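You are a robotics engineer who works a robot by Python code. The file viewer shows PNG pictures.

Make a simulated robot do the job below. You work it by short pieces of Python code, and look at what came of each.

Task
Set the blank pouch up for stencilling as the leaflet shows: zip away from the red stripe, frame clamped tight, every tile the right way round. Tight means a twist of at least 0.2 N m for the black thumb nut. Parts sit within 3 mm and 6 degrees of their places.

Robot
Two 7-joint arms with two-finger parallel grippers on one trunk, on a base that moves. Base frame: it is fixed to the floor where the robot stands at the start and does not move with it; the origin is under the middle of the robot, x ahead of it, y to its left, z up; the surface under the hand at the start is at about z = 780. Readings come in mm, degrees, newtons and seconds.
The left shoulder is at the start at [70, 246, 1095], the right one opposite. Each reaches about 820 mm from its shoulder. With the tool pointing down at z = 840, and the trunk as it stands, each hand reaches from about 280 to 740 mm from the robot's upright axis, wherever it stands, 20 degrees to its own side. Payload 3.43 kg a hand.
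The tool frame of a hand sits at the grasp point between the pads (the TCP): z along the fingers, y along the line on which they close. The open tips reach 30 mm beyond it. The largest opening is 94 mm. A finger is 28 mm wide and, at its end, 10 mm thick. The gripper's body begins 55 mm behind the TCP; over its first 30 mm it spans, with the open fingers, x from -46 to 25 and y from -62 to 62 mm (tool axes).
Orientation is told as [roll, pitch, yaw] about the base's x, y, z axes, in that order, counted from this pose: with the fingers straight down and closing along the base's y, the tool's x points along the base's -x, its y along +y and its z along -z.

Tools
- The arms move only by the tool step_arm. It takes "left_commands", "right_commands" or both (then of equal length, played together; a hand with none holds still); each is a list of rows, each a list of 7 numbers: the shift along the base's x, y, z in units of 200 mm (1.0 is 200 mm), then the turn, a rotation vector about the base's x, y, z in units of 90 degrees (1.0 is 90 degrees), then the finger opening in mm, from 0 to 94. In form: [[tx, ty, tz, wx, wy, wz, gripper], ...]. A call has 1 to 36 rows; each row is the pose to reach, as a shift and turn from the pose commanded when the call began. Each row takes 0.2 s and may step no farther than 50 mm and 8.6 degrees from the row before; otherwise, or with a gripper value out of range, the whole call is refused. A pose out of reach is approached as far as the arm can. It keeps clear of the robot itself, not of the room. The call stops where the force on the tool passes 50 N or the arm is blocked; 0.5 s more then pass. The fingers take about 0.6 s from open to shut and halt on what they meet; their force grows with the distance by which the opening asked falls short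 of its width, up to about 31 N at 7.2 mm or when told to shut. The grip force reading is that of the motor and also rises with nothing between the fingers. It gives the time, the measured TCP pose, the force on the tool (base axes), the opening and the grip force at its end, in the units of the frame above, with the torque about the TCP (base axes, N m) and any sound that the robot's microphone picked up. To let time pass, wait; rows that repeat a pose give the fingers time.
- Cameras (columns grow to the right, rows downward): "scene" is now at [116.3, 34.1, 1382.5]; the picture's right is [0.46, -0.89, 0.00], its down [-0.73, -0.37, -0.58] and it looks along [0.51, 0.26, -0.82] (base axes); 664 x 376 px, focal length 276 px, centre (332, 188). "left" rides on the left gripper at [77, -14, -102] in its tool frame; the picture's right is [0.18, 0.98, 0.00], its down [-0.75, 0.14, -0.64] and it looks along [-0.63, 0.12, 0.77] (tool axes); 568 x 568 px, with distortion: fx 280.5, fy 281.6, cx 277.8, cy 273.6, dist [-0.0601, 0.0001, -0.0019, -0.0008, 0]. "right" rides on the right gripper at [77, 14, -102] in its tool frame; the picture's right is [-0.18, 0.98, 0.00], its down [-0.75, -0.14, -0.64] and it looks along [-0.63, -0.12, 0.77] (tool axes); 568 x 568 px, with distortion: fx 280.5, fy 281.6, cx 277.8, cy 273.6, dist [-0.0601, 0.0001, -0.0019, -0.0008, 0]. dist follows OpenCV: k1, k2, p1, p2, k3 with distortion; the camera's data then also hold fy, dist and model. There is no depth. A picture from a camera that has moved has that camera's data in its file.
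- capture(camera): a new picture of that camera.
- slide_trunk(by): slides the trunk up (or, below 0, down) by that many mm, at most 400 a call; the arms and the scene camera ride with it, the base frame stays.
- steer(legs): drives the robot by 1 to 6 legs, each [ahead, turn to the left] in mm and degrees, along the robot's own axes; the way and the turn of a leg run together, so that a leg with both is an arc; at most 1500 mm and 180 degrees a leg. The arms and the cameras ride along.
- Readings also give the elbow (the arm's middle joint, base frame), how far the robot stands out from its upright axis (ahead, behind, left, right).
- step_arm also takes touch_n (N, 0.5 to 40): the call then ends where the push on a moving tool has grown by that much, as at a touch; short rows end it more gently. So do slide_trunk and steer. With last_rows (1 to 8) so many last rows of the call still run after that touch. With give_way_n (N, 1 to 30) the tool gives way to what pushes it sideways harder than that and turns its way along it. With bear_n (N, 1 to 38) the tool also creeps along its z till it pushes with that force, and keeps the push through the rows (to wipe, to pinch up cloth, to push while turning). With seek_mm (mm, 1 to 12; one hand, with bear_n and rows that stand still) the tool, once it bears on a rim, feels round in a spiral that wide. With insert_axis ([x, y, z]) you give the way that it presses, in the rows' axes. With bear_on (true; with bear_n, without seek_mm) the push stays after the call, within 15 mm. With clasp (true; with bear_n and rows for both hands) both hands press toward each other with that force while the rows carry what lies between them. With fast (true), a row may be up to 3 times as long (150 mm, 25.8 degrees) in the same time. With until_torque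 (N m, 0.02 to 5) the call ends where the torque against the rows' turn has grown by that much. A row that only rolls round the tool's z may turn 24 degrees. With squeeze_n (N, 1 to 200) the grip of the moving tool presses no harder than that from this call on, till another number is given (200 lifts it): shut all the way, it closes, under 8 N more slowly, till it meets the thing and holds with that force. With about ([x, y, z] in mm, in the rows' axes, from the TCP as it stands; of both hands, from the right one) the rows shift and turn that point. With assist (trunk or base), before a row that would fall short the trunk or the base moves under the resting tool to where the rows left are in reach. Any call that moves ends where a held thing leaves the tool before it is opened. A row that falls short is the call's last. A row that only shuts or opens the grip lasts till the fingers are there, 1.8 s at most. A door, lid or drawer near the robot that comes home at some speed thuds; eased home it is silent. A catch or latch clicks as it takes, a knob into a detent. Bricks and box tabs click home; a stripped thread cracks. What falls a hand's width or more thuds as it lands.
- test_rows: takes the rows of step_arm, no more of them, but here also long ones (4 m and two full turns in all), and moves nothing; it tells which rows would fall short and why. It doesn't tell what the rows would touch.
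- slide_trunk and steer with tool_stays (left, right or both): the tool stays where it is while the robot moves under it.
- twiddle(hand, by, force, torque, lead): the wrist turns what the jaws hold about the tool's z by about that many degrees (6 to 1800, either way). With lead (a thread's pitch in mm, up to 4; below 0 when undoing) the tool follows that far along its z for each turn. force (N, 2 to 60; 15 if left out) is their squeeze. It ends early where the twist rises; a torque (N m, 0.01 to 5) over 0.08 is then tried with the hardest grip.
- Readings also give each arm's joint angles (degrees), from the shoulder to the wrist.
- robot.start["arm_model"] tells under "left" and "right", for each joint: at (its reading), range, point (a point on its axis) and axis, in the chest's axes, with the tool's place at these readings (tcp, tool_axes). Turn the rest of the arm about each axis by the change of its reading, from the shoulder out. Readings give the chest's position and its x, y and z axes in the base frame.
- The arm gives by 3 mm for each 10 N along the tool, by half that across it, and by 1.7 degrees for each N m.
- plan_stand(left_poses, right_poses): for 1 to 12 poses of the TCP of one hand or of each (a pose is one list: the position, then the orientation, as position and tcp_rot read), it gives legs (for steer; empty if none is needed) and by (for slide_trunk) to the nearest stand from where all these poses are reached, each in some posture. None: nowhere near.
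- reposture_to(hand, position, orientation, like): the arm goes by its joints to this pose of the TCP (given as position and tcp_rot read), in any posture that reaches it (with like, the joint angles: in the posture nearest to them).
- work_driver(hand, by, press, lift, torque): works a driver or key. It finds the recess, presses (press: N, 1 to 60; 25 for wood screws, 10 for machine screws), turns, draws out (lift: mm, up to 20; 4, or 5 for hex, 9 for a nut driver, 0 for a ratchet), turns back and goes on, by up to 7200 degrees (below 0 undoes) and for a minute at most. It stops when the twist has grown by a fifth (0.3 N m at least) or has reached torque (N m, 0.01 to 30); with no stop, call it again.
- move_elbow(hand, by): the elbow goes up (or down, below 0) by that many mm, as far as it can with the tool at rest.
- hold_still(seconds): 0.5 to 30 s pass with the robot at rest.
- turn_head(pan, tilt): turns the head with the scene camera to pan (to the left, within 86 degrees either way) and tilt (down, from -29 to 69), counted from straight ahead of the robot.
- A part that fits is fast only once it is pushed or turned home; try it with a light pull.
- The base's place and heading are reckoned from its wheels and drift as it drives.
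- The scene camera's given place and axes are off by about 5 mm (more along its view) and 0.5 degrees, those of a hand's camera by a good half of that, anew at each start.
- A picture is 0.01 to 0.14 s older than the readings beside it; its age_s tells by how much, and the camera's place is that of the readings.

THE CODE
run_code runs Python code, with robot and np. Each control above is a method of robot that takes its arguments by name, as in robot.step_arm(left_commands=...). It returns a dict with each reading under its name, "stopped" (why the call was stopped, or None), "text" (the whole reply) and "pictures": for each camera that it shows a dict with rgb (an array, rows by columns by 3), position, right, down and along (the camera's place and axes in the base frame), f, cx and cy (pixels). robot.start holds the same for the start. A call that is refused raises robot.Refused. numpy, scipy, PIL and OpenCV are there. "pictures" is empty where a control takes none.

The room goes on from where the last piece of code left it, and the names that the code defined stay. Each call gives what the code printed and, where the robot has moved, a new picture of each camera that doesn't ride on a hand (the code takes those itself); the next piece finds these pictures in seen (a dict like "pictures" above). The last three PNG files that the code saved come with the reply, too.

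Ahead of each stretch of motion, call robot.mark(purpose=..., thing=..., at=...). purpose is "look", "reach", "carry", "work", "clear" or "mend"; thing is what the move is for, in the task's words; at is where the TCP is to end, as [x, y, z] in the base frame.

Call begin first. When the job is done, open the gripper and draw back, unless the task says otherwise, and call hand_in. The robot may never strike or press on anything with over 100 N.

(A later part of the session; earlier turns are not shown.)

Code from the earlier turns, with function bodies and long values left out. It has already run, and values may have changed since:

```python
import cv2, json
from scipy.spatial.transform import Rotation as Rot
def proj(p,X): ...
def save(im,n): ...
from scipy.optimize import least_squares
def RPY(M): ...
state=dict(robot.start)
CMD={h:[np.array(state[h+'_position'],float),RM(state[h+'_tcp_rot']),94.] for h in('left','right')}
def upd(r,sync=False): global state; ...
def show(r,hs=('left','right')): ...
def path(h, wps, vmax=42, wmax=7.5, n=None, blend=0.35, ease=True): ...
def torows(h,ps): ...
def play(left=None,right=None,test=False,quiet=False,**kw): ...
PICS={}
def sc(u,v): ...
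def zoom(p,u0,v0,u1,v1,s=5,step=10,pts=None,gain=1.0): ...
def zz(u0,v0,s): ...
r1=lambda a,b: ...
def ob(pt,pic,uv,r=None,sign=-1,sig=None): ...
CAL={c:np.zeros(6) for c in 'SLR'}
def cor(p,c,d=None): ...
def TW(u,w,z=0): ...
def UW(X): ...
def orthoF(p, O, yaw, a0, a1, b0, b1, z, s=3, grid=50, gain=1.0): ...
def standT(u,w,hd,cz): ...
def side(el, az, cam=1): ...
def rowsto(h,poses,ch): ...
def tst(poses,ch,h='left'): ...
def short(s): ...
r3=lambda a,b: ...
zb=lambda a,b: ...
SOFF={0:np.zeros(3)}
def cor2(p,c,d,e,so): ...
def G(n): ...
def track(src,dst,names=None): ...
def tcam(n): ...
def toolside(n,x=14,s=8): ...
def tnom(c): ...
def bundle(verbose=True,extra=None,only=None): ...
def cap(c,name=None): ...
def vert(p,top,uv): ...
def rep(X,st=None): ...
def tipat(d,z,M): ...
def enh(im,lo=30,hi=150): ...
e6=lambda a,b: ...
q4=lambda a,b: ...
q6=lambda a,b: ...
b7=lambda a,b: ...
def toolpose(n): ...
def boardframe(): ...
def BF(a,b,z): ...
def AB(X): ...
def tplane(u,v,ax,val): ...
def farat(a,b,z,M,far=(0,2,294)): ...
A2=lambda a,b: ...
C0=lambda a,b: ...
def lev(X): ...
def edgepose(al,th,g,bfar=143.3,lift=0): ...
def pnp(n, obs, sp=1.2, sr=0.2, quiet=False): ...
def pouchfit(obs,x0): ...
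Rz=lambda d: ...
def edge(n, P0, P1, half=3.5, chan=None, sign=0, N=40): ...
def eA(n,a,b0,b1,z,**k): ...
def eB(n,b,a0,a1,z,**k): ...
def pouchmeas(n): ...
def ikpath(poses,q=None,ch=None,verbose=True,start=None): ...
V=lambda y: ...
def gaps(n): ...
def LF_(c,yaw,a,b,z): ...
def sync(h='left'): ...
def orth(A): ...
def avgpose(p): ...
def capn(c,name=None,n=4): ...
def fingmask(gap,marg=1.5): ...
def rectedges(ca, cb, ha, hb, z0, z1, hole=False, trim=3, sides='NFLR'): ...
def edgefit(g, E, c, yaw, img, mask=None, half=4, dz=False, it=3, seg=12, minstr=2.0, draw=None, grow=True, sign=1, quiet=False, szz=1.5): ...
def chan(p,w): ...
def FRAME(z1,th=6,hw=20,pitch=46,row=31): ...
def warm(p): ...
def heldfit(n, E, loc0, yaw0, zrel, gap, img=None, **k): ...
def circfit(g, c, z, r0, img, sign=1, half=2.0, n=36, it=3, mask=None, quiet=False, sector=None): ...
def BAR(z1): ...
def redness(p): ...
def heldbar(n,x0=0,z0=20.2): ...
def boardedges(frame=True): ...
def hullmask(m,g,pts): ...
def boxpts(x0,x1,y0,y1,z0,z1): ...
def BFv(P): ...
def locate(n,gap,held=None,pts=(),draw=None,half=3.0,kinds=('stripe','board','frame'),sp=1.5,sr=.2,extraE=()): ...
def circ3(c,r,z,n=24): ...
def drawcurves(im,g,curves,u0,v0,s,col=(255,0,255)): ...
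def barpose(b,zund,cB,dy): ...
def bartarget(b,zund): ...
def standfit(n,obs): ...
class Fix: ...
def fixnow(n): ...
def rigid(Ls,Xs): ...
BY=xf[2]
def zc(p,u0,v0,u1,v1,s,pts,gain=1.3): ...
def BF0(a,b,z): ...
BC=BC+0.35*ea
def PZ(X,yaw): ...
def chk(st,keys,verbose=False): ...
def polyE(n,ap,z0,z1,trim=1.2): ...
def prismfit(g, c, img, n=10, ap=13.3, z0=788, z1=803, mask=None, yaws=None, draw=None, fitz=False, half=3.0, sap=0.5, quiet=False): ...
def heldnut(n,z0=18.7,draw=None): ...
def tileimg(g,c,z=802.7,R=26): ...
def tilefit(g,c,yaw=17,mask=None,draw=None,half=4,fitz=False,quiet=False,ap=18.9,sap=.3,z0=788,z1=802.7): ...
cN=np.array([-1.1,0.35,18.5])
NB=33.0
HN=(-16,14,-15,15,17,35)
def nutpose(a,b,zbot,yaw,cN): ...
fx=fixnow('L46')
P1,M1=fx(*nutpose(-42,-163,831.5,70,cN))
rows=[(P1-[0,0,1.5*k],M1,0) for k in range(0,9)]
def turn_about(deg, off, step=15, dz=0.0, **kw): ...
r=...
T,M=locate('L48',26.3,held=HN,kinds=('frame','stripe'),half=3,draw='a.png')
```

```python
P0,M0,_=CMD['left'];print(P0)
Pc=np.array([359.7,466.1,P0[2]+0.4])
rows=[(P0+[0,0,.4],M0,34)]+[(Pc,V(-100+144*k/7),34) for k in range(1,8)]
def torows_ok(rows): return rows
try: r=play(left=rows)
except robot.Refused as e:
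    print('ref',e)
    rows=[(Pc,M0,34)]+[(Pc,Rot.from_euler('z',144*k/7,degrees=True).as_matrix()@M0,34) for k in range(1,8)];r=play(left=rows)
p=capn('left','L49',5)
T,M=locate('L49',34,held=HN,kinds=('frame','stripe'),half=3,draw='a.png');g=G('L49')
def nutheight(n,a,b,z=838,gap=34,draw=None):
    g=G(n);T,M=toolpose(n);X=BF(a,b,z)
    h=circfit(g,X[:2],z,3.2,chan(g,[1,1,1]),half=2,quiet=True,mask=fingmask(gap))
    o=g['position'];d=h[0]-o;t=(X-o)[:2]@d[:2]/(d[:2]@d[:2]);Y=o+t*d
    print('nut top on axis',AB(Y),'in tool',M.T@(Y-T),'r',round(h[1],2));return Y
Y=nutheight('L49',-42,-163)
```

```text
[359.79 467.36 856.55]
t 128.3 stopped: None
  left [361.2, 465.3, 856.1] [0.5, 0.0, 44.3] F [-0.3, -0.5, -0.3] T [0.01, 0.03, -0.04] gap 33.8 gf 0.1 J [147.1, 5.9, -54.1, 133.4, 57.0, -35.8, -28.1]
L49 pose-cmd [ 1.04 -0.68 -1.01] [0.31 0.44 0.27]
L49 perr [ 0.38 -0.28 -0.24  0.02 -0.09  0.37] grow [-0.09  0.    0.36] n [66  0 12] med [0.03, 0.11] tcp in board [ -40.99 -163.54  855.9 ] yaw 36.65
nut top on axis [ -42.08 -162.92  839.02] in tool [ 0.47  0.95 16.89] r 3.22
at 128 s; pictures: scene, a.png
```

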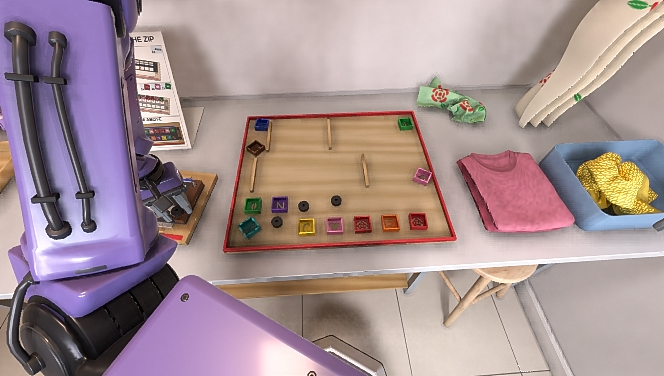

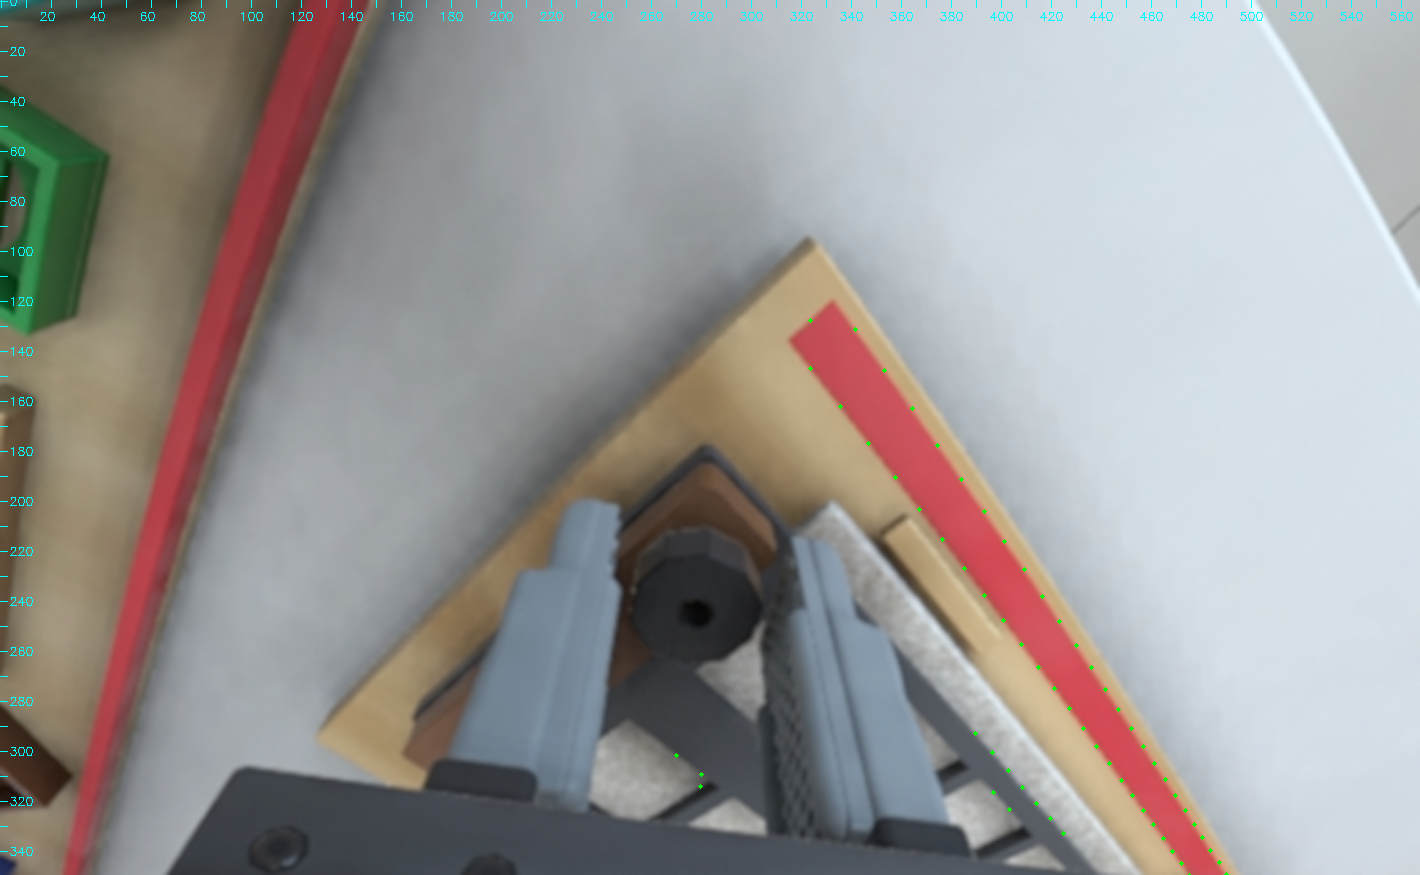

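```python
P0,M0,_=CMD['left'];P1=P0+M@np.array([0.47,0.95,0])
r=play(left=[(P1,M0,29)])
t0=state['time_s']
r=robot.twiddle(hand='left',by=540,force=15,lead=1.0);upd(r,True);sync();CMD['left'][2]=r['left_finger_gap'];print(r['text'][:420],'...',r['text'][-420:])
p=capn('left','L50',5);gap=state['left_finger_gap']
T,M=locate('L50',gap,held=HN,kinds=('frame','stripe'),half=3,draw='a.png')
Y=nutheight('L50',-42,-163,gap=gap)
```

```text
t 128.9 stopped: None
  left [360.4, 466.5, 855.8] [0.5, 0.0, 44.3] F [0.6, -0.7, -0.4] T [0.02, 0.0, 0.02] gap 28.9 gf 0.2 J [147.3, 6.1, -54.3, 133.4, 56.9, -35.7, -28.3]
time_s: 187.2
left_position: [361.0, 466.8, 851.8]
left_tcp_rot: [-0.7, 0.5, -90.8]
left_force: [0.4, 0.1, 0.5]
left_mean force: [0.07, 0.27, 0.6]
left_torque: [-0.02, -0.04, 0.01]
left_finger_gap: 40.5
left_grip_force: 0.1
left_joint angles: [169.6, 24.2, -51.9, 133.0, -11.7, -26.2, -109.9]
left_elbow: [232.2, 385.5, 1338.1]
right_position: [371.6, -380.4, 1070.5]
right_tcp_rot: [-0.2, 0.1, -53.1]
right_force: [0.3, ... _force: 0.1
right_joint angles: [138.7, 68.6, 61.9, 108.1, 65.7, 127.8, -147.8]
right_elbow: [68.3, -492.9, 1182.4]
trunk travel left (down, up): [-672.0, 168.0]
robot x, y, heading: [12.0, 34.5, -12.5]
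stands out: [492.0, 272.0, 592.0, 580.0]
chest position: [14.1, 39.8, 1092.5]
chest axes: [[0.9756, -0.2196, 0.0], [0.2196, 0.9756, 0.0], [0.0, 0.0, 1.0]]
head pan, tilt: [27.2, 54.8]
fingers rolled: 444.0
strokes: 10
L50 pose-cmd [-0.03 -0.34 -0.49] [ 0.03 -0.01  0.06]
L50 perr [-0.73  0.03  0.35 -0.12  0.1  -0.12] grow [0.03 0.   0.62] n [15  0 44] med [0.04, 0.23] tcp in board [ -41.58 -162.42  850.86] yaw -97.85
nut top on axis [ -41.86 -163.    836.92] in tool [-0.71 -0.04 13.94] r 3.23
at 187 s; pictures: scene, a.png
```

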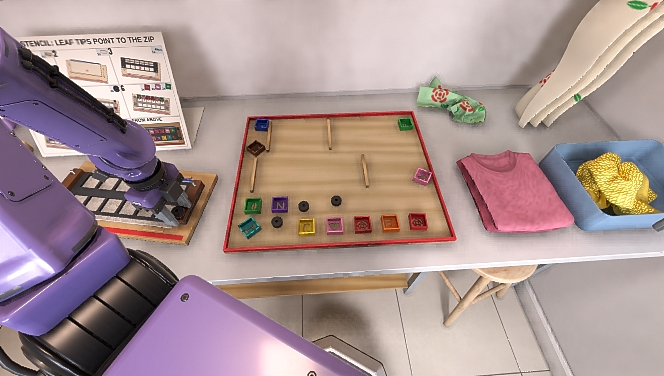

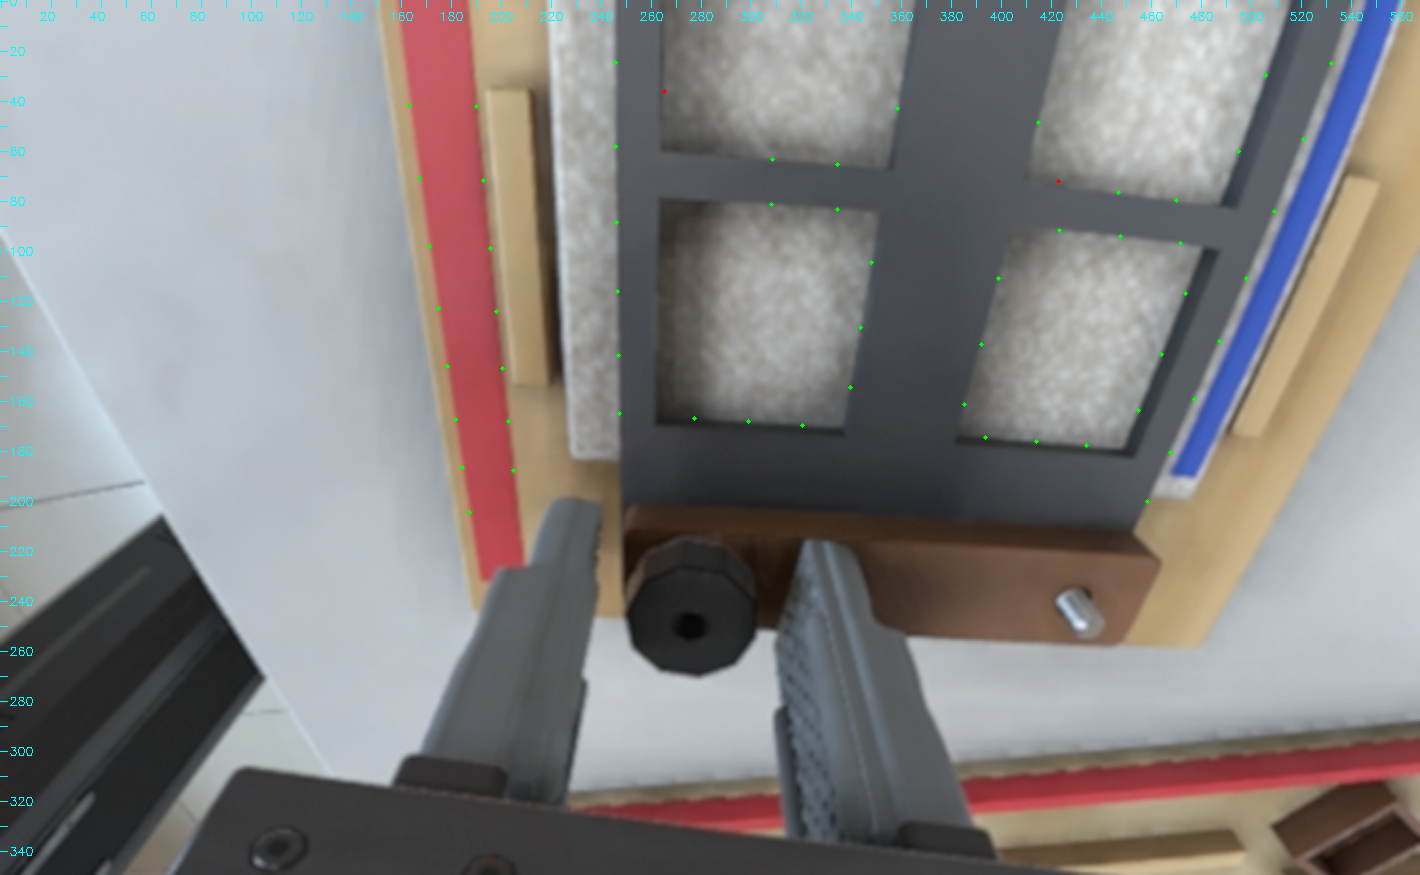

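```python
print(r['text']);print(r['stopped'],[k for k in r if k not in state or not k.startswith(('left','right'))])
for n,gp in(('L49',34),('L50',40.5)):
    g=G(n);x=prismfit(g,BF(-42,-163,0),chan(g,[1,0,0]),ap=12.5,z0=827,z1=837.5,mask=fingmask(gp),fitz=True,sap=.1,half=2,draw='a.png' if n=='L49' else 'b.png');print(AB(np.r_[x[:2],837.5+x[4]]))
```

```text
time_s: 187.2
left_position: [361.0, 466.8, 851.8]
left_tcp_rot: [-0.7, 0.5, -90.8]
left_force: [0.4, 0.1, 0.5]
left_mean force: [0.07, 0.27, 0.6]
left_torque: [-0.02, -0.04, 0.01]
left_finger_gap: 40.5
left_grip_force: 0.1
left_joint angles: [169.6, 24.2, -51.9, 133.0, -11.7, -26.2, -109.9]
left_elbow: [232.2, 385.5, 1338.1]
right_position: [371.6, -380.4, 1070.5]
right_tcp_rot: [-0.2, 0.1, -53.1]
right_force: [0.3, 1.4, -0.2]
right_mean force: [0.01, 0.02, -0.23]
right_torque: [0.01, -0.01, 0.0]
right_finger_gap: 93.9
right_grip_force: 0.1
right_joint angles: [138.7, 68.6, 61.9, 108.1, 65.7, 127.8, -147.8]
right_elbow: [68.3, -492.9, 1182.4]
trunk travel left (down, up): [-672.0, 168.0]
robot x, y, heading: [12.0, 34.5, -12.5]
stands out: [492.0, 272.0, 592.0, 580.0]
chest position: [14.1, 39.8, 1092.5]
chest axes: [[0.9756, -0.2196, 0.0], [0.2196, 0.9756, 0.0], [0.0, 0.0, 1.0]]
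head pan, tilt: [27.2, 54.8]
fingers rolled: 444.0
strokes: 10
None ['stopped', 'text', 'time_s', 'trunk travel left (down, up)', 'robot x, y, heading', 'stands out', 'chest position', 'chest axes', 'head pan, tilt', 'fingers rolled', 'strokes', 'pictures']
prism [360.29 466.14  24.93  12.27  -0.43  -1.38] n 92 med px 0.25
[ -40.77 -162.02  837.07]
prism [359.42 465.53  17.87  12.48  -0.35   0.38] n 107 med px 0.14
[ -41.71 -162.52  837.15]
at 187 s; pictures: a.png, b.png
```

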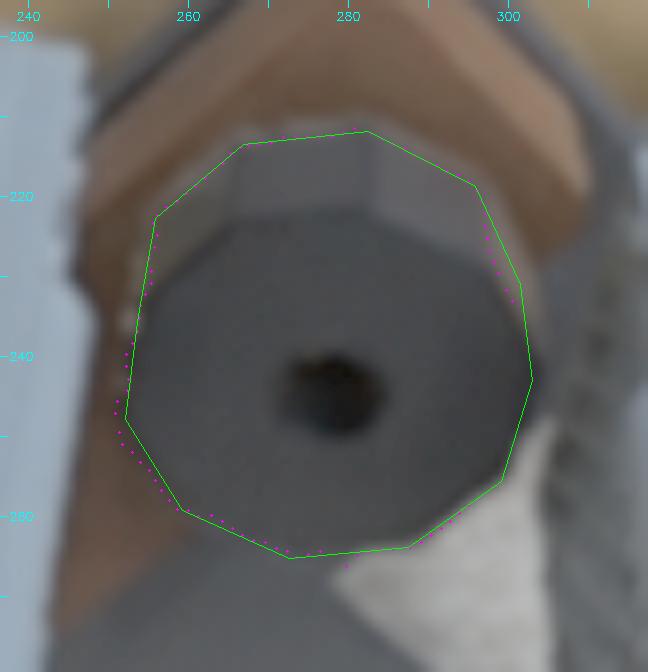

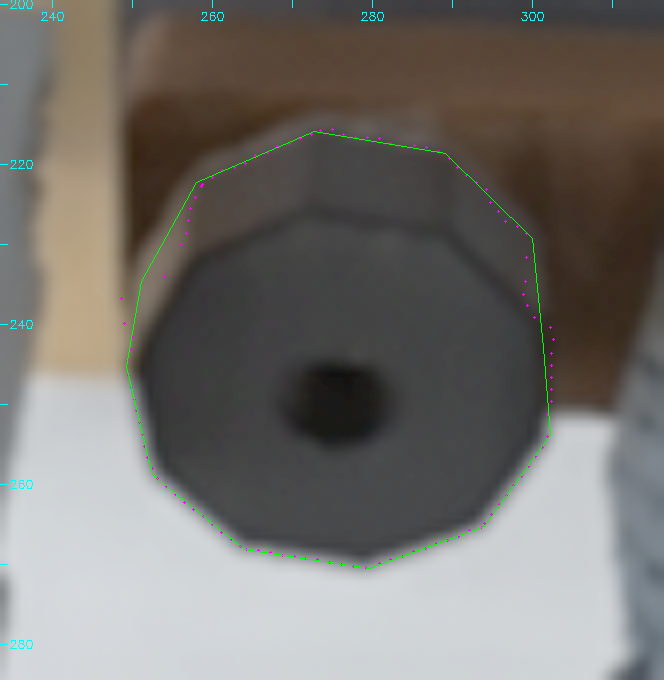

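```python
def rollrows(P,y0,y1,gq,step=22,P0=None):
    n=int(np.ceil(abs(y1-y0)/step));P0=P if P0 is None else P0
    return [(P0+(P-P0)*min(1,2*k/n),V(y0+(y1-y0)*k/n),gq) for k in range(1,n+1)]
def yawnow(): return RPY(CMD['left'][1])[2]
def goback(P,y1,gq=34):
    P0,M0,g0=CMD['left'];y0=yawnow();n=int(np.ceil(abs(y1-y0)/22))
    rows=([(P0,M0,gq)] if g0<30 else [])+[(P0+(P-P0)*min(1,2*k/n),Rot.from_euler('z',(y1-y0)*k/n,degrees=True).as_matrix()@M0,gq) for k in range(1,n+1)]
    try: return play(left=rows)
    except robot.Refused as e:
        print('ref',str(e)[:150])
        rows=[(P,M0,gq)]+[(P,Rot.from_euler('z',(y1-y0)*k/n,degrees=True).as_matrix()@M0,gq) for k in range(1,n+1)];return play(left=rows)
r=goback(np.array([359.8,466.3,855.3]),72)
p=capn('left','L51',5)
T,M=locate('L51',34,held=HN,kinds=('frame','stripe'),half=3);Y=nutheight('L51',-42,-163);print(RPY(M))
```

```text
t 189.5 stopped: None
  left [359.3, 465.6, 855.1] [-0.8, 0.6, 72.3] F [-0.6, 0.2, 1.7] T [-0.01, -0.01, -0.03] gap 33.5 gf 0.0 J [147.0, 6.7, -54.9, 133.4, 59.8, -36.5, -3.3]
L51 pose-cmd [-0.6  -0.1  -0.25] [-0.01 -0.06  0.25]
L51 perr [ 0.28 -0.04  0.94  0.01  0.05 -0.11] grow [-0.07  0.    0.14] n [10  0  8] med [0.04, 0.22] tcp in board [ -42.2  -161.78  854.27] yaw 65.09
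nut top on axis [ -42.45 -162.87  837.98] in tool [ 0.95 -0.01 16.31] r 3.21
[-0.79  0.49 72.32]
at 190 s; pictures: scene
```

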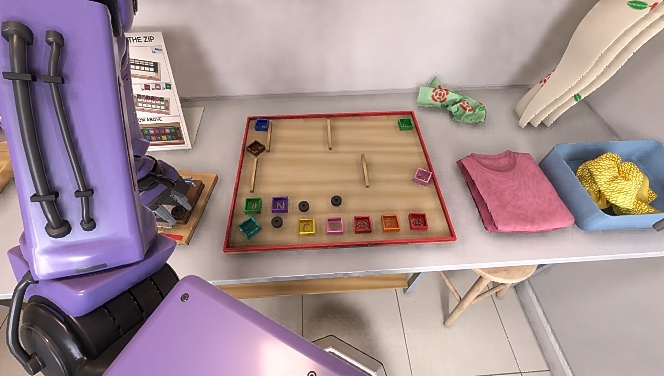

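```python
def gripturn(P,deg,step=12,until=0.12,lead=1.0,verbose=True):
    y0=round(yawnow());M0=V(y0)
    r=play(left=[(P,M0,29),(P,M0,0)],quiet=True);f0=r['left_force'];tq0=r['left_torque'];gp=r['left_finger_gap']
    n=int(np.ceil(deg/step));rows=[(P,Rot.from_euler('z',-deg*k/n,degrees=True).as_matrix()@M0,0) for k in range(1,n+1)]
    r=robot.step_arm(left_commands=torows('left',rows),until_torque=until);upd(r)
    CMD['left']=list(rows[-1])
    if r['stopped']: CMD['left'][1]=V(r['left_tcp_rot'][2])
    print('closed gap',gp,'F',f0,'T',tq0);show(r,['left']);return r
Pst=CMD['left'][0]+M@np.array([0.6,0.4,0]);print(Pst)
r=gripturn(Pst,180)
```

```text
[359.24 465.85 855.3 ]
closed gap 24.0 F [1.7, 1.1, 1.0] T [-0.21, -0.12, 0.03]
t 193.6 stopped: None
  left [361.0, 464.8, 854.4] [0.0, 0.1, -107.9] F [1.7, 0.6, -0.8] T [0.02, 0.0, 0.0] gap 24.0 gf 30.9 J [168.1, 21.8, -52.4, 133.5, -2.3, -25.8, -136.0]
at 194 s; pictures: scene
```

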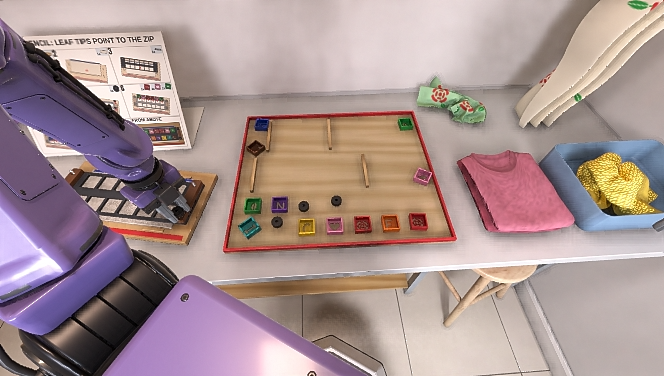

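```python
def framecheck(n):
    g=G(n);out=[]
    img=chan(g,[0,1,0])
    return out
Pst=np.array([359.3,466.1,855.0])
for k in range(2):
    r=goback(Pst,72)
    r=gripturn(Pst,180);Pst[2]-=0.5
    if r['stopped']: break
p=capn('left','L52',5);s=capn('scene','S52',3)
T,M=locate('L52',24,held=HN,kinds=('frame','stripe'),half=3,draw='a.png');Y=nutheight('L52',-42,-163,gap=24)
save(np.hstack([zoom(PICS['S44'],40,150,240,260,3.4),zoom(s,40,150,240,260,3.4)]),'b.png')
```

```text
t 196.4 stopped: None
  left [358.5, 465.6, 855.0] [-0.2, -0.1, 72.4] F [-0.4, 0.0, 0.2] T [0.01, 0.03, 0.0] gap 34.5 gf 0.1 J [143.1, 3.4, -55.5, 133.7, 66.5, -39.8, -5.8]
closed gap 24.1 F [0.7, -0.3, -0.4] T [0.02, -0.06, 0.03]
t 201.0 stopped: None
  left [361.0, 465.6, 854.2] [-0.5, 0.0, -108.0] F [2.5, 1.9, 0.2] T [0.27, 0.18, 0.02] gap 24.1 gf 30.8 J [167.0, 21.1, -52.1, 133.3, -0.1, -26.1, -137.5]
t 203.8 stopped: None
  left [359.7, 465.1, 854.6] [-0.3, -0.4, 72.4] F [-0.8, 0.1, 0.3] T [0.0, -0.03, -0.01] gap 34.2 gf 0.0 J [142.6, 3.0, -55.5, 133.8, 67.8, -39.9, -6.8]
closed gap 24.0 F [-0.8, -0.1, -0.7] T [0.06, -0.02, 0.0]
t 208.0 stopped: None
  left [359.6, 466.1, 853.6] [0.1, -0.3, -107.9] F [0.2, 0.0, 0.0] T [0.01, 0.01, 0.08] gap 24.0 gf 31.4 J [168.0, 21.7, -52.5, 133.3, -1.2, -25.9, -137.0]
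L52 pose-cmd [0.29 0.49 0.29] [-0.21 -0.09  0.1 ]
L52 perr [-2.38  0.39  0.93 -0.02  0.87 -0.92] grow [0.02 0.   0.67] n [19  0 37] med [0.05, 0.21] tcp in board [ -42.29 -162.84  853.86] yaw -113.91
nut top on axis [ -41.83 -163.04  836.29] in tool [ 0.06  0.44 17.57] r 2.66
at 208 s; pictures: scene, a.png, b.png
```

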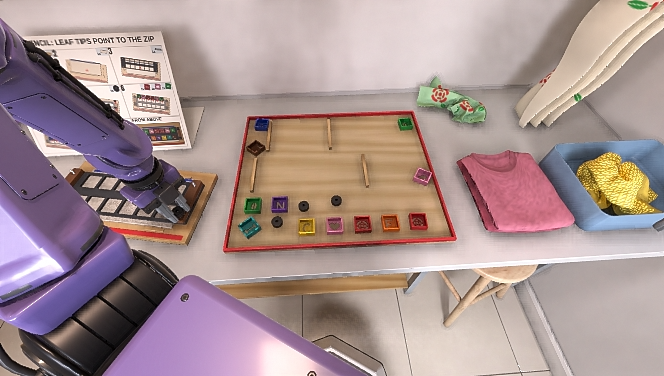

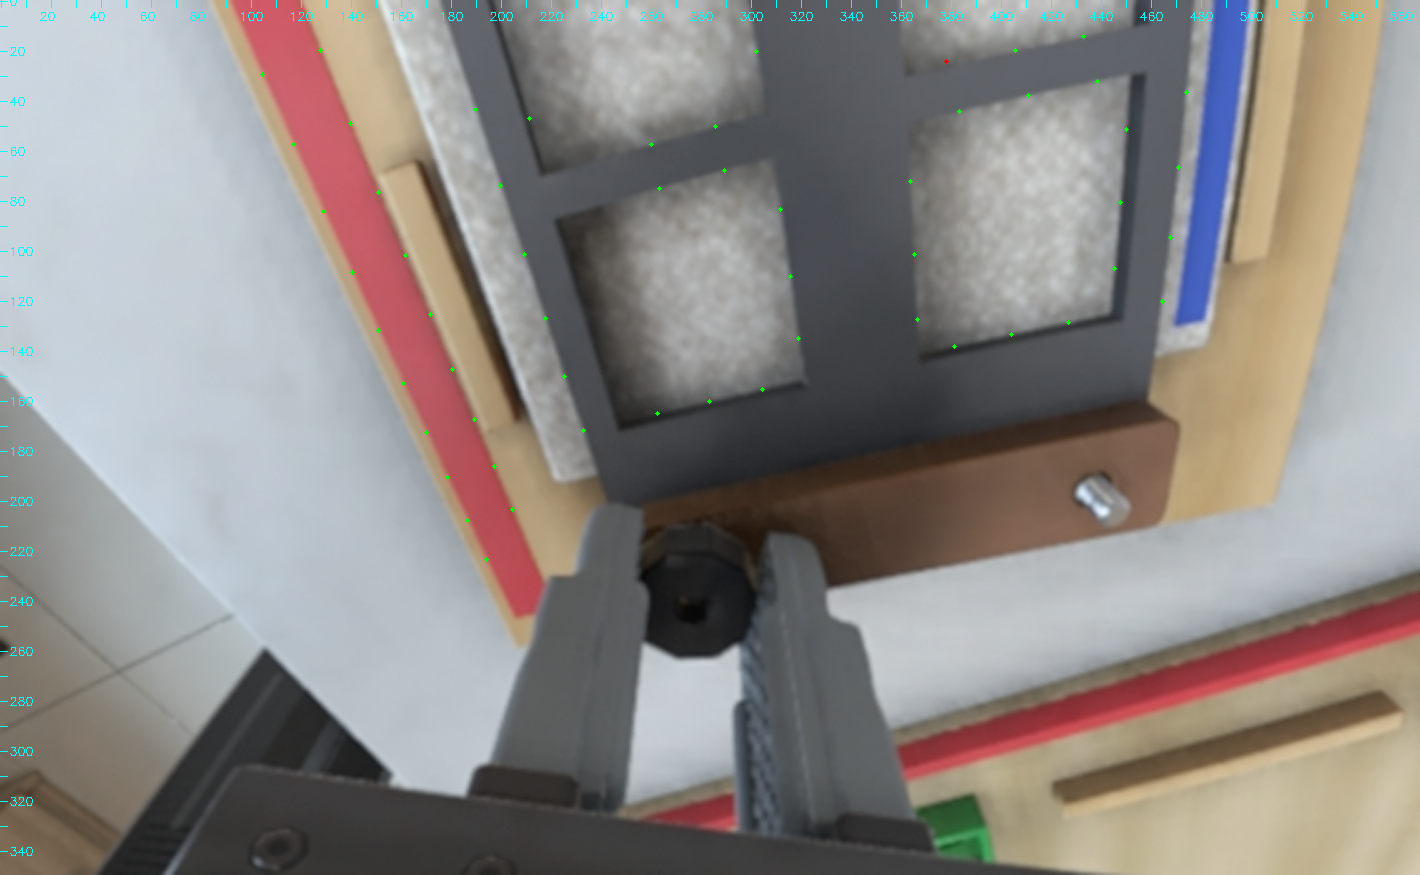

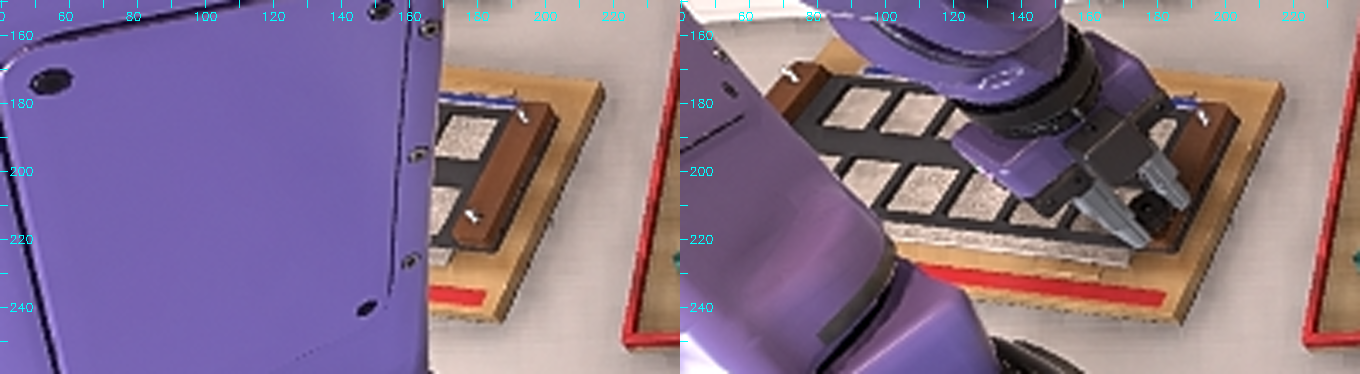

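```python
r=robot.hold_still(seconds=0.5);print({k:r[k] for k in r if k.startswith('left') and ('force' in k or 'torque' in k)})
print(cap('left').keys())
for n in('L48','L50','L52'):
    T,M=locate(n,26 if n!='L50' else 40.5,held=HN,kinds=('frame','stripe'),half=3,sr=2,sp=4)
    T,M=locate(n,26 if n!='L50' else 40.5,held=HN,kinds=('stripe',),half=3,sr=.6,sp=2)
g=G('S52');pts=[proj(g,BF(a,b,z)) for a,b,z in((42,163,830),(42,163,820.4),(57,152,820.4),(57,175,820.4),(99.3,-189.7,797.3),(-99.3,-189.7,797.3),(-83.7,-179.6,797.3),(-95.5,-179.6,797.3),(51,135,808.4),(11,135,808.4),(-11,135,808.4),(-51,135,808.4),(-83.7,0,797.3),(-95.5,0,797.3),(-99.3,0,797.3))]
save(zoom(g,50,150,230,255,7.5,pts=pts),'a.png')
```

```text
{'left_force': [0.5, -0.4, -0.2], 'left_mean force': [0.1, 0.25, 0.57], 'left_torque': [0.0, -0.02, -0.04], 'left_grip_force': 30.8}
dict_keys(['position', 'right', 'down', 'along', 'f', 'cx', 'cy', 'fy', 'dist', 'model', 'age_s', 'rgb', 'tcp', 'R', 'cmd', 'fk'])
L48 perr [-1.22  0.27  1.1   0.02  0.3  -0.28] grow [0.02 0.   0.68] n [18  0 40] med [0.06, 0.22] tcp in board [ -41.96 -162.46  856.08] yaw -107.03
L48 perr [-0.55 -0.01  0.11  0.1   0.16 -0.4 ] grow [0.07 0.   0.5 ] n [18  0  0] med [0.05] tcp in board [ -41.49 -161.53  856.56] yaw -107.03
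L50 perr [-0.81 -0.22  0.23 -0.23  0.13 -0.12] grow [0.03 0.   0.62] n [15  0 44] med [0.04, 0.22] tcp in board [ -41.6  -162.35  850.94] yaw -97.84
L50 perr [-0.42 -0.07  0.05  0.03  0.03 -0.17] grow [0.04 0.   0.5 ] n [15  0  0] med [0.04] tcp in board [ -41.44 -161.9   850.83] yaw -97.87
L52 perr [-2.61  0.31  0.92 -0.06  0.95 -0.9 ] grow [0.01 0.   0.68] n [19  0 37] med [0.04, 0.24] tcp in board [ -42.34 -162.83  853.87] yaw -113.87
L52 perr [-0.66  0.05  0.2   0.22  0.31 -1.19] grow [0.11 0.   0.5 ] n [19  0  0] med [0.03] tcp in board [ -41.56 -161.85  853.86] yaw -114.07
at 209 s; pictures: scene, a.png
```

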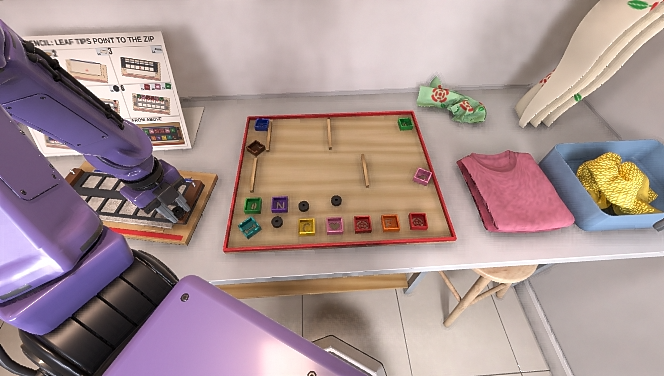

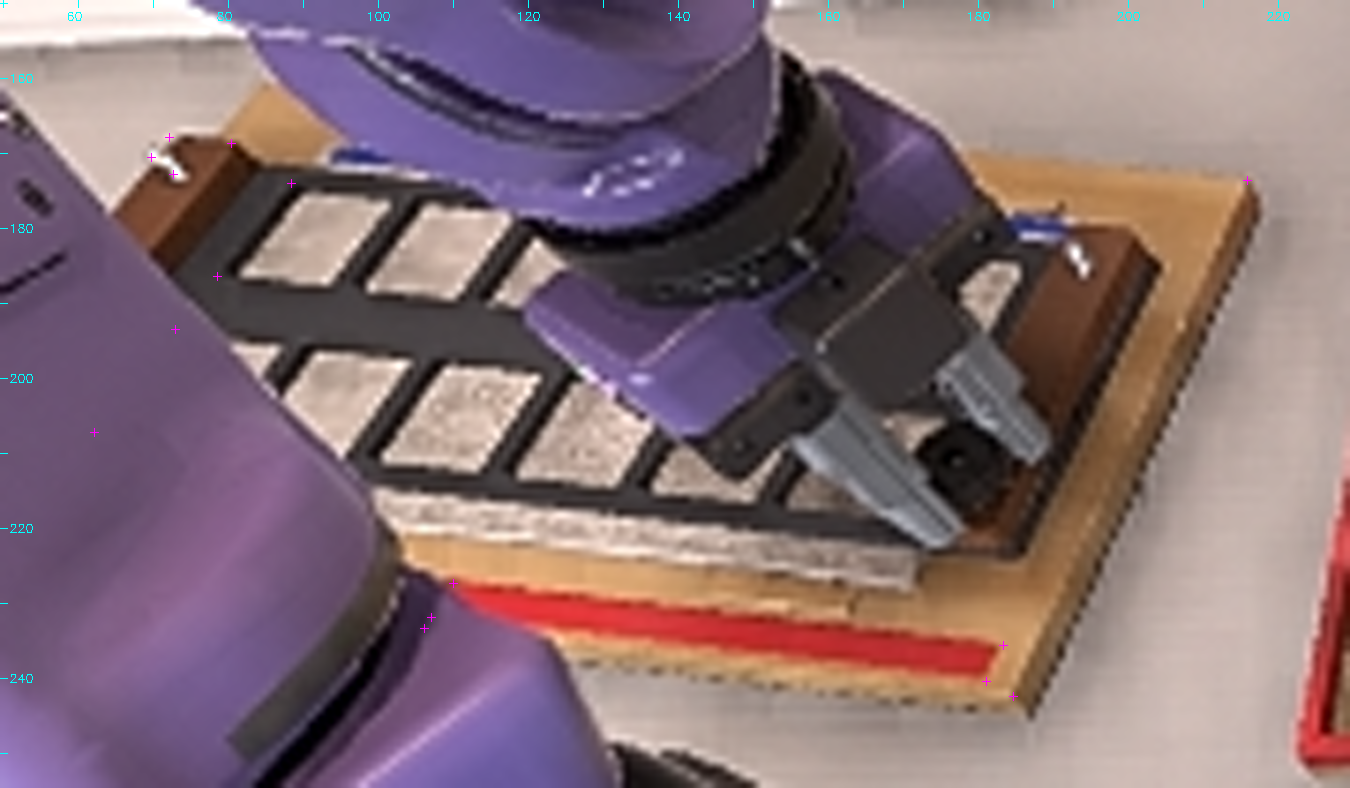

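```python
def lineang(g,p0,p1,z,img,half=6,sign=1):
    p0=np.array(p0[:2]);p1=np.array(p1[:2]);t=(p1-p0)/np.linalg.norm(p1-p0);nn=np.array([-t[1],t[0]]);s=np.arange(-half,half,.1);L=np.linalg.norm(p1-p0);D=[]
    for d in np.arange(0,L,4):
        X=p0+t*d+s[:,None]*nn;q=proj(g,np.c_[X,np.full(len(s),z)]).astype(np.float32)
        if q.min()<2 or q.max()>img.shape[1]-3 or (MK is not None and MK[q[:,1].astype(int),q[:,0].astype(int)].any()): continue
        gr=sign*np.gradient(cv2.GaussianBlur(cv2.remap(img,q[None,:,0],q[None,:,1],cv2.INTER_CUBIC),(0,0),3)[0]);i=np.argmax(gr);D.append((d,s[i]))
    D=np.array(D);so=least_squares(lambda y:D[:,1]-y[0]-y[1]*(D[:,0]-D[:,0].mean()),[np.median(D[:,1]),0],loss='cauchy',f_scale=.3)
    return np.degrees(so.x[1]).round(2),so.x[0].round(2),len(D),np.median(np.abs(so.fun)).round(2)
for n,gp in(('L45',26),('L48',26),('L49',34),('L50',40.5),('L52',24)):
    g=cor2(PICS[n],'L',CAL['L'],np.zeros(6),SOFF[3]);MK=fingmask(gp);im=chan(g,[1,-1,0])
    out=[lineang(g,BF(-95.5,-175,0),BF(-95.5,100,0),797.4,im,sign=-1)]
    try: out.append(lineang(g,TW(420,222,0),TW(800,222,0),798,im,half=12,sign=-1))
    except Exception as e: pass
    print(n,out)
s=capn('scene','S53',4)
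save(np.hstack([orthoF(G(n),BC,BY,-120,120,-220,220,797.3,1.5,50) for n in('S44','S53')]),'a.png')
```

```text
L45 [(np.float64(-0.07), np.float64(-0.11), 20, np.float64(0.09)), (np.float64(2.4), np.float64(1.13), 22, np.float64(3.42))]
L48 [(np.float64(-0.42), np.float64(-0.62), 30, np.float64(0.04)), (np.float64(0.08), np.float64(11.1), 35, np.float64(0.15))]
L49 [(np.float64(0.33), np.float64(0.11), 69, np.float64(0.09)), (np.float64(-0.04), np.float64(11.47), 81, np.float64(0.06))]
L50 [(np.float64(-0.14), np.float64(-0.54), 23, np.float64(0.03)), (np.float64(-0.03), np.float64(11.4), 30, np.float64(0.03))]
L52 [(np.float64(-1.27), np.float64(-1.55), 30, np.float64(0.05)), (np.float64(-0.79), np.float64(10.47), 35, np.float64(0.23))]
at 209 s; pictures: a.png
```

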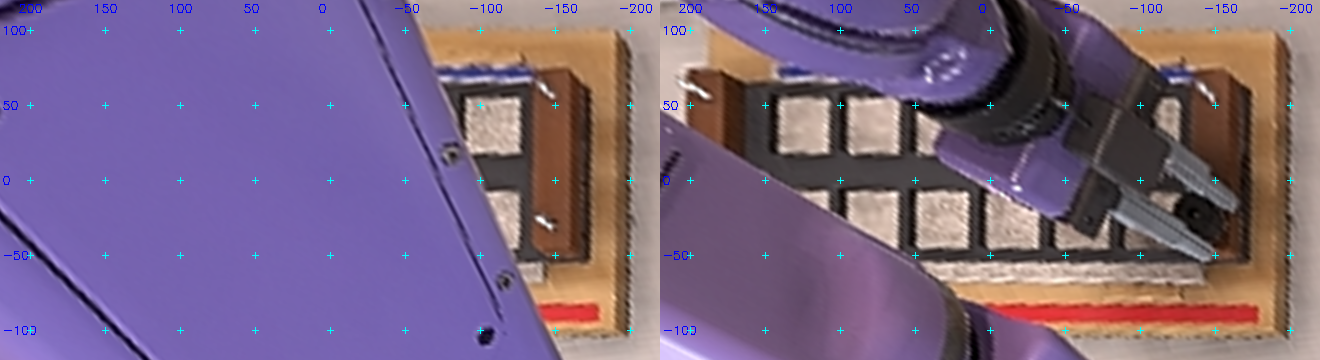

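```python
print(Pst)
r=goback(Pst,72)
r=gripturn(Pst,180,step=8.5);Pst[2]-=0.5
p=capn('left','L54',5);s=capn('scene','S54',3)
T,M=locate('L54',24,held=HN,kinds=('frame','stripe'),half=3,draw='a.png');Y=nutheight('L54',-42,-163,gap=24)
save(np.hstack([zoom(PICS['S53'],50,150,150,240,6.5),zoom(s,50,150,150,240,6.5)]),'b.png')
```

```text
[359.3 466.1 854. ]
t 211.4 stopped: None
  left [359.7, 466.1, 854.9] [-0.1, -0.5, 72.5] F [-0.4, 0.4, 0.9] T [0.02, 0.03, 0.0] gap 34.0 gf 0.1 J [142.1, 2.7, -55.6, 133.9, 68.6, -40.3, -7.1]
closed gap 24.2 F [0.3, -1.0, -0.3] T [0.02, 0.08, 0.01]
t 217.1 stopped: None
  left [360.7, 465.8, 853.4] [0.1, -0.4, -107.8] F [-1.0, 4.5, 0.7] T [-0.06, 0.0, 0.04] gap 24.1 gf 31.6 J [166.7, 20.9, -52.4, 133.3, 2.4, -25.9, -140.0]
L54 pose-cmd [ 0.65 -0.1   1.06] [-0.3   0.03  0.17]
L54 perr [-2.31  0.05  0.74  0.07  0.48 -0.16] grow [-0.03  0.    0.76] n [19  0 38] med [0.09, 0.21] tcp in board [ -42.61 -162.76  853.94] yaw -114.68
nut top on axis [ -42.12 -162.97  835.81] in tool [ 0.06  0.43 18.13] r 2.53
at 217 s; pictures: scene, a.png, b.png
```

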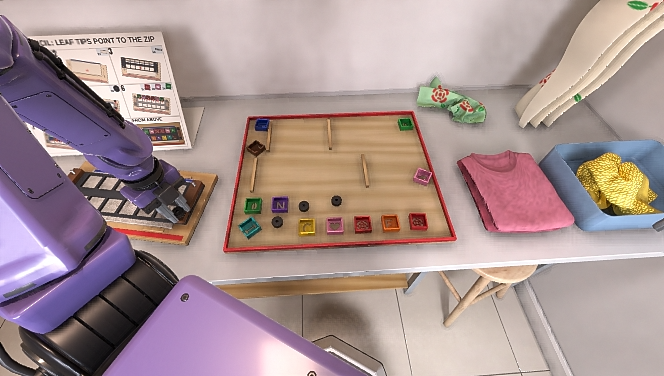

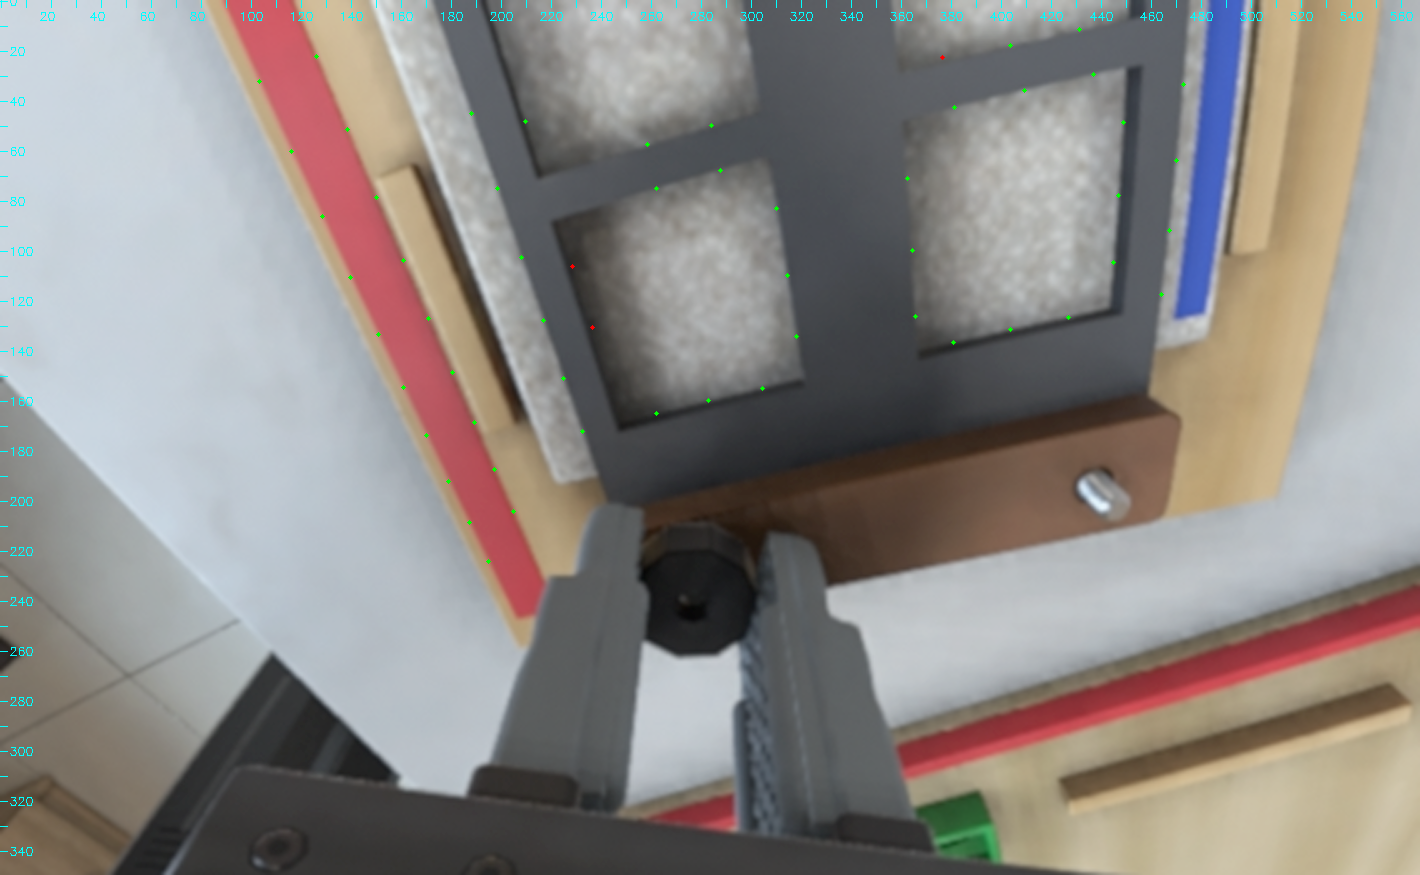

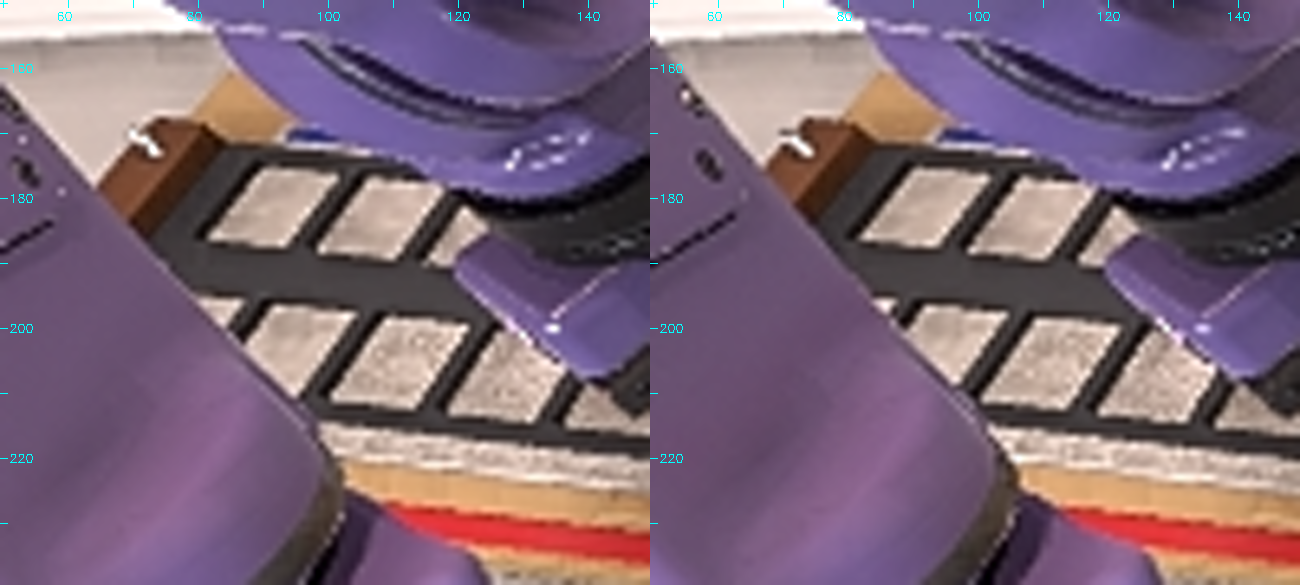

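```python
def patchdiff(s,ref,box=(68,164,100,190)):
    u0,v0,u1,v1=box;a=chan(s,[.3,.4,.3]);b=chan(ref,[.3,.4,.3])
    w=np.eye(2,3,dtype=np.float32);m=np.zeros(a.shape,np.uint8)
    _,w=cv2.findTransformECC(b[v0:v1,u0:u1].copy(),a,np.float32([[1,0,u0],[0,1,v0]]),cv2.MOTION_TRANSLATION,(3,50,1e-4),None,1);return w[:,2]-[u0,v0]
print(patchdiff(PICS['S54'],PICS['S53']))
for k in range(3):
    r=goback(Pst,72)
    r=gripturn(Pst,180,step=8.5);Pst[2]-=0.5
    s=capn('scene','S55',3);d=patchdiff(s,PICS['S53']);print('left end moved px',d)
    if r['stopped'] or np.linalg.norm(d)>.6: break
print(r['text'][-300:])
p=capn('left','L55',5)
T,M=locate('L55',24,held=HN,kinds=('frame','stripe'),half=3,draw='a.png');Y=nutheight('L55',-42,-163,gap=24)
```

```text
[0.28 0.04]
t 220.0 stopped: None
  left [359.2, 467.6, 853.8] [0.2, -0.3, 72.2] F [0.0, -0.2, 0.1] T [-0.04, 0.0, -0.02] gap 34.0 gf 0.0 J [141.8, 2.7, -55.5, 133.5, 68.3, -40.5, -6.7]
closed gap 24.1 F [-0.6, 0.0, 1.1] T [-0.05, -0.03, 0.0]
t 226.2 stopped: None
  left [359.3, 466.0, 854.5] [0.2, -0.1, -107.6] F [-0.8, -0.6, -1.9] T [0.0, -0.03, 0.07] gap 24.1 gf 31.1 J [166.8, 21.0, -52.5, 133.5, 1.9, -25.5, -139.6]
left end moved px [-0.95 -0.91]
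 [40.0, -360.0]
trunk travel left (down, up): [-672.0, 168.0]
robot x, y, heading: [12.0, 34.6, -12.5]
stands out: [493.0, 272.0, 597.0, 579.0]
chest position: [15.6, 40.0, 1093.7]
chest axes: [[0.9756, -0.2195, -0.0002], [0.2195, 0.9756, -0.0003], [0.0003, 0.0003, 1.0]]
head pan, tilt: [27.2, 54.8]
L55 pose-cmd [-0.3  -0.    1.63] [-0.13 -0.06  0.39]
L55 perr [-1.75 -0.61  1.69 -0.03  0.38  0.07] grow [-0.06  0.    0.79] n [19  0 36] med [0.09, 0.34] tcp in board [ -43.26 -162.91  852.99] yaw -114.69
nut top on axis [ -42.55 -162.86  834.76] in tool [ 0.37  0.49 18.23] r 2.41
at 226 s; pictures: scene, a.png
```

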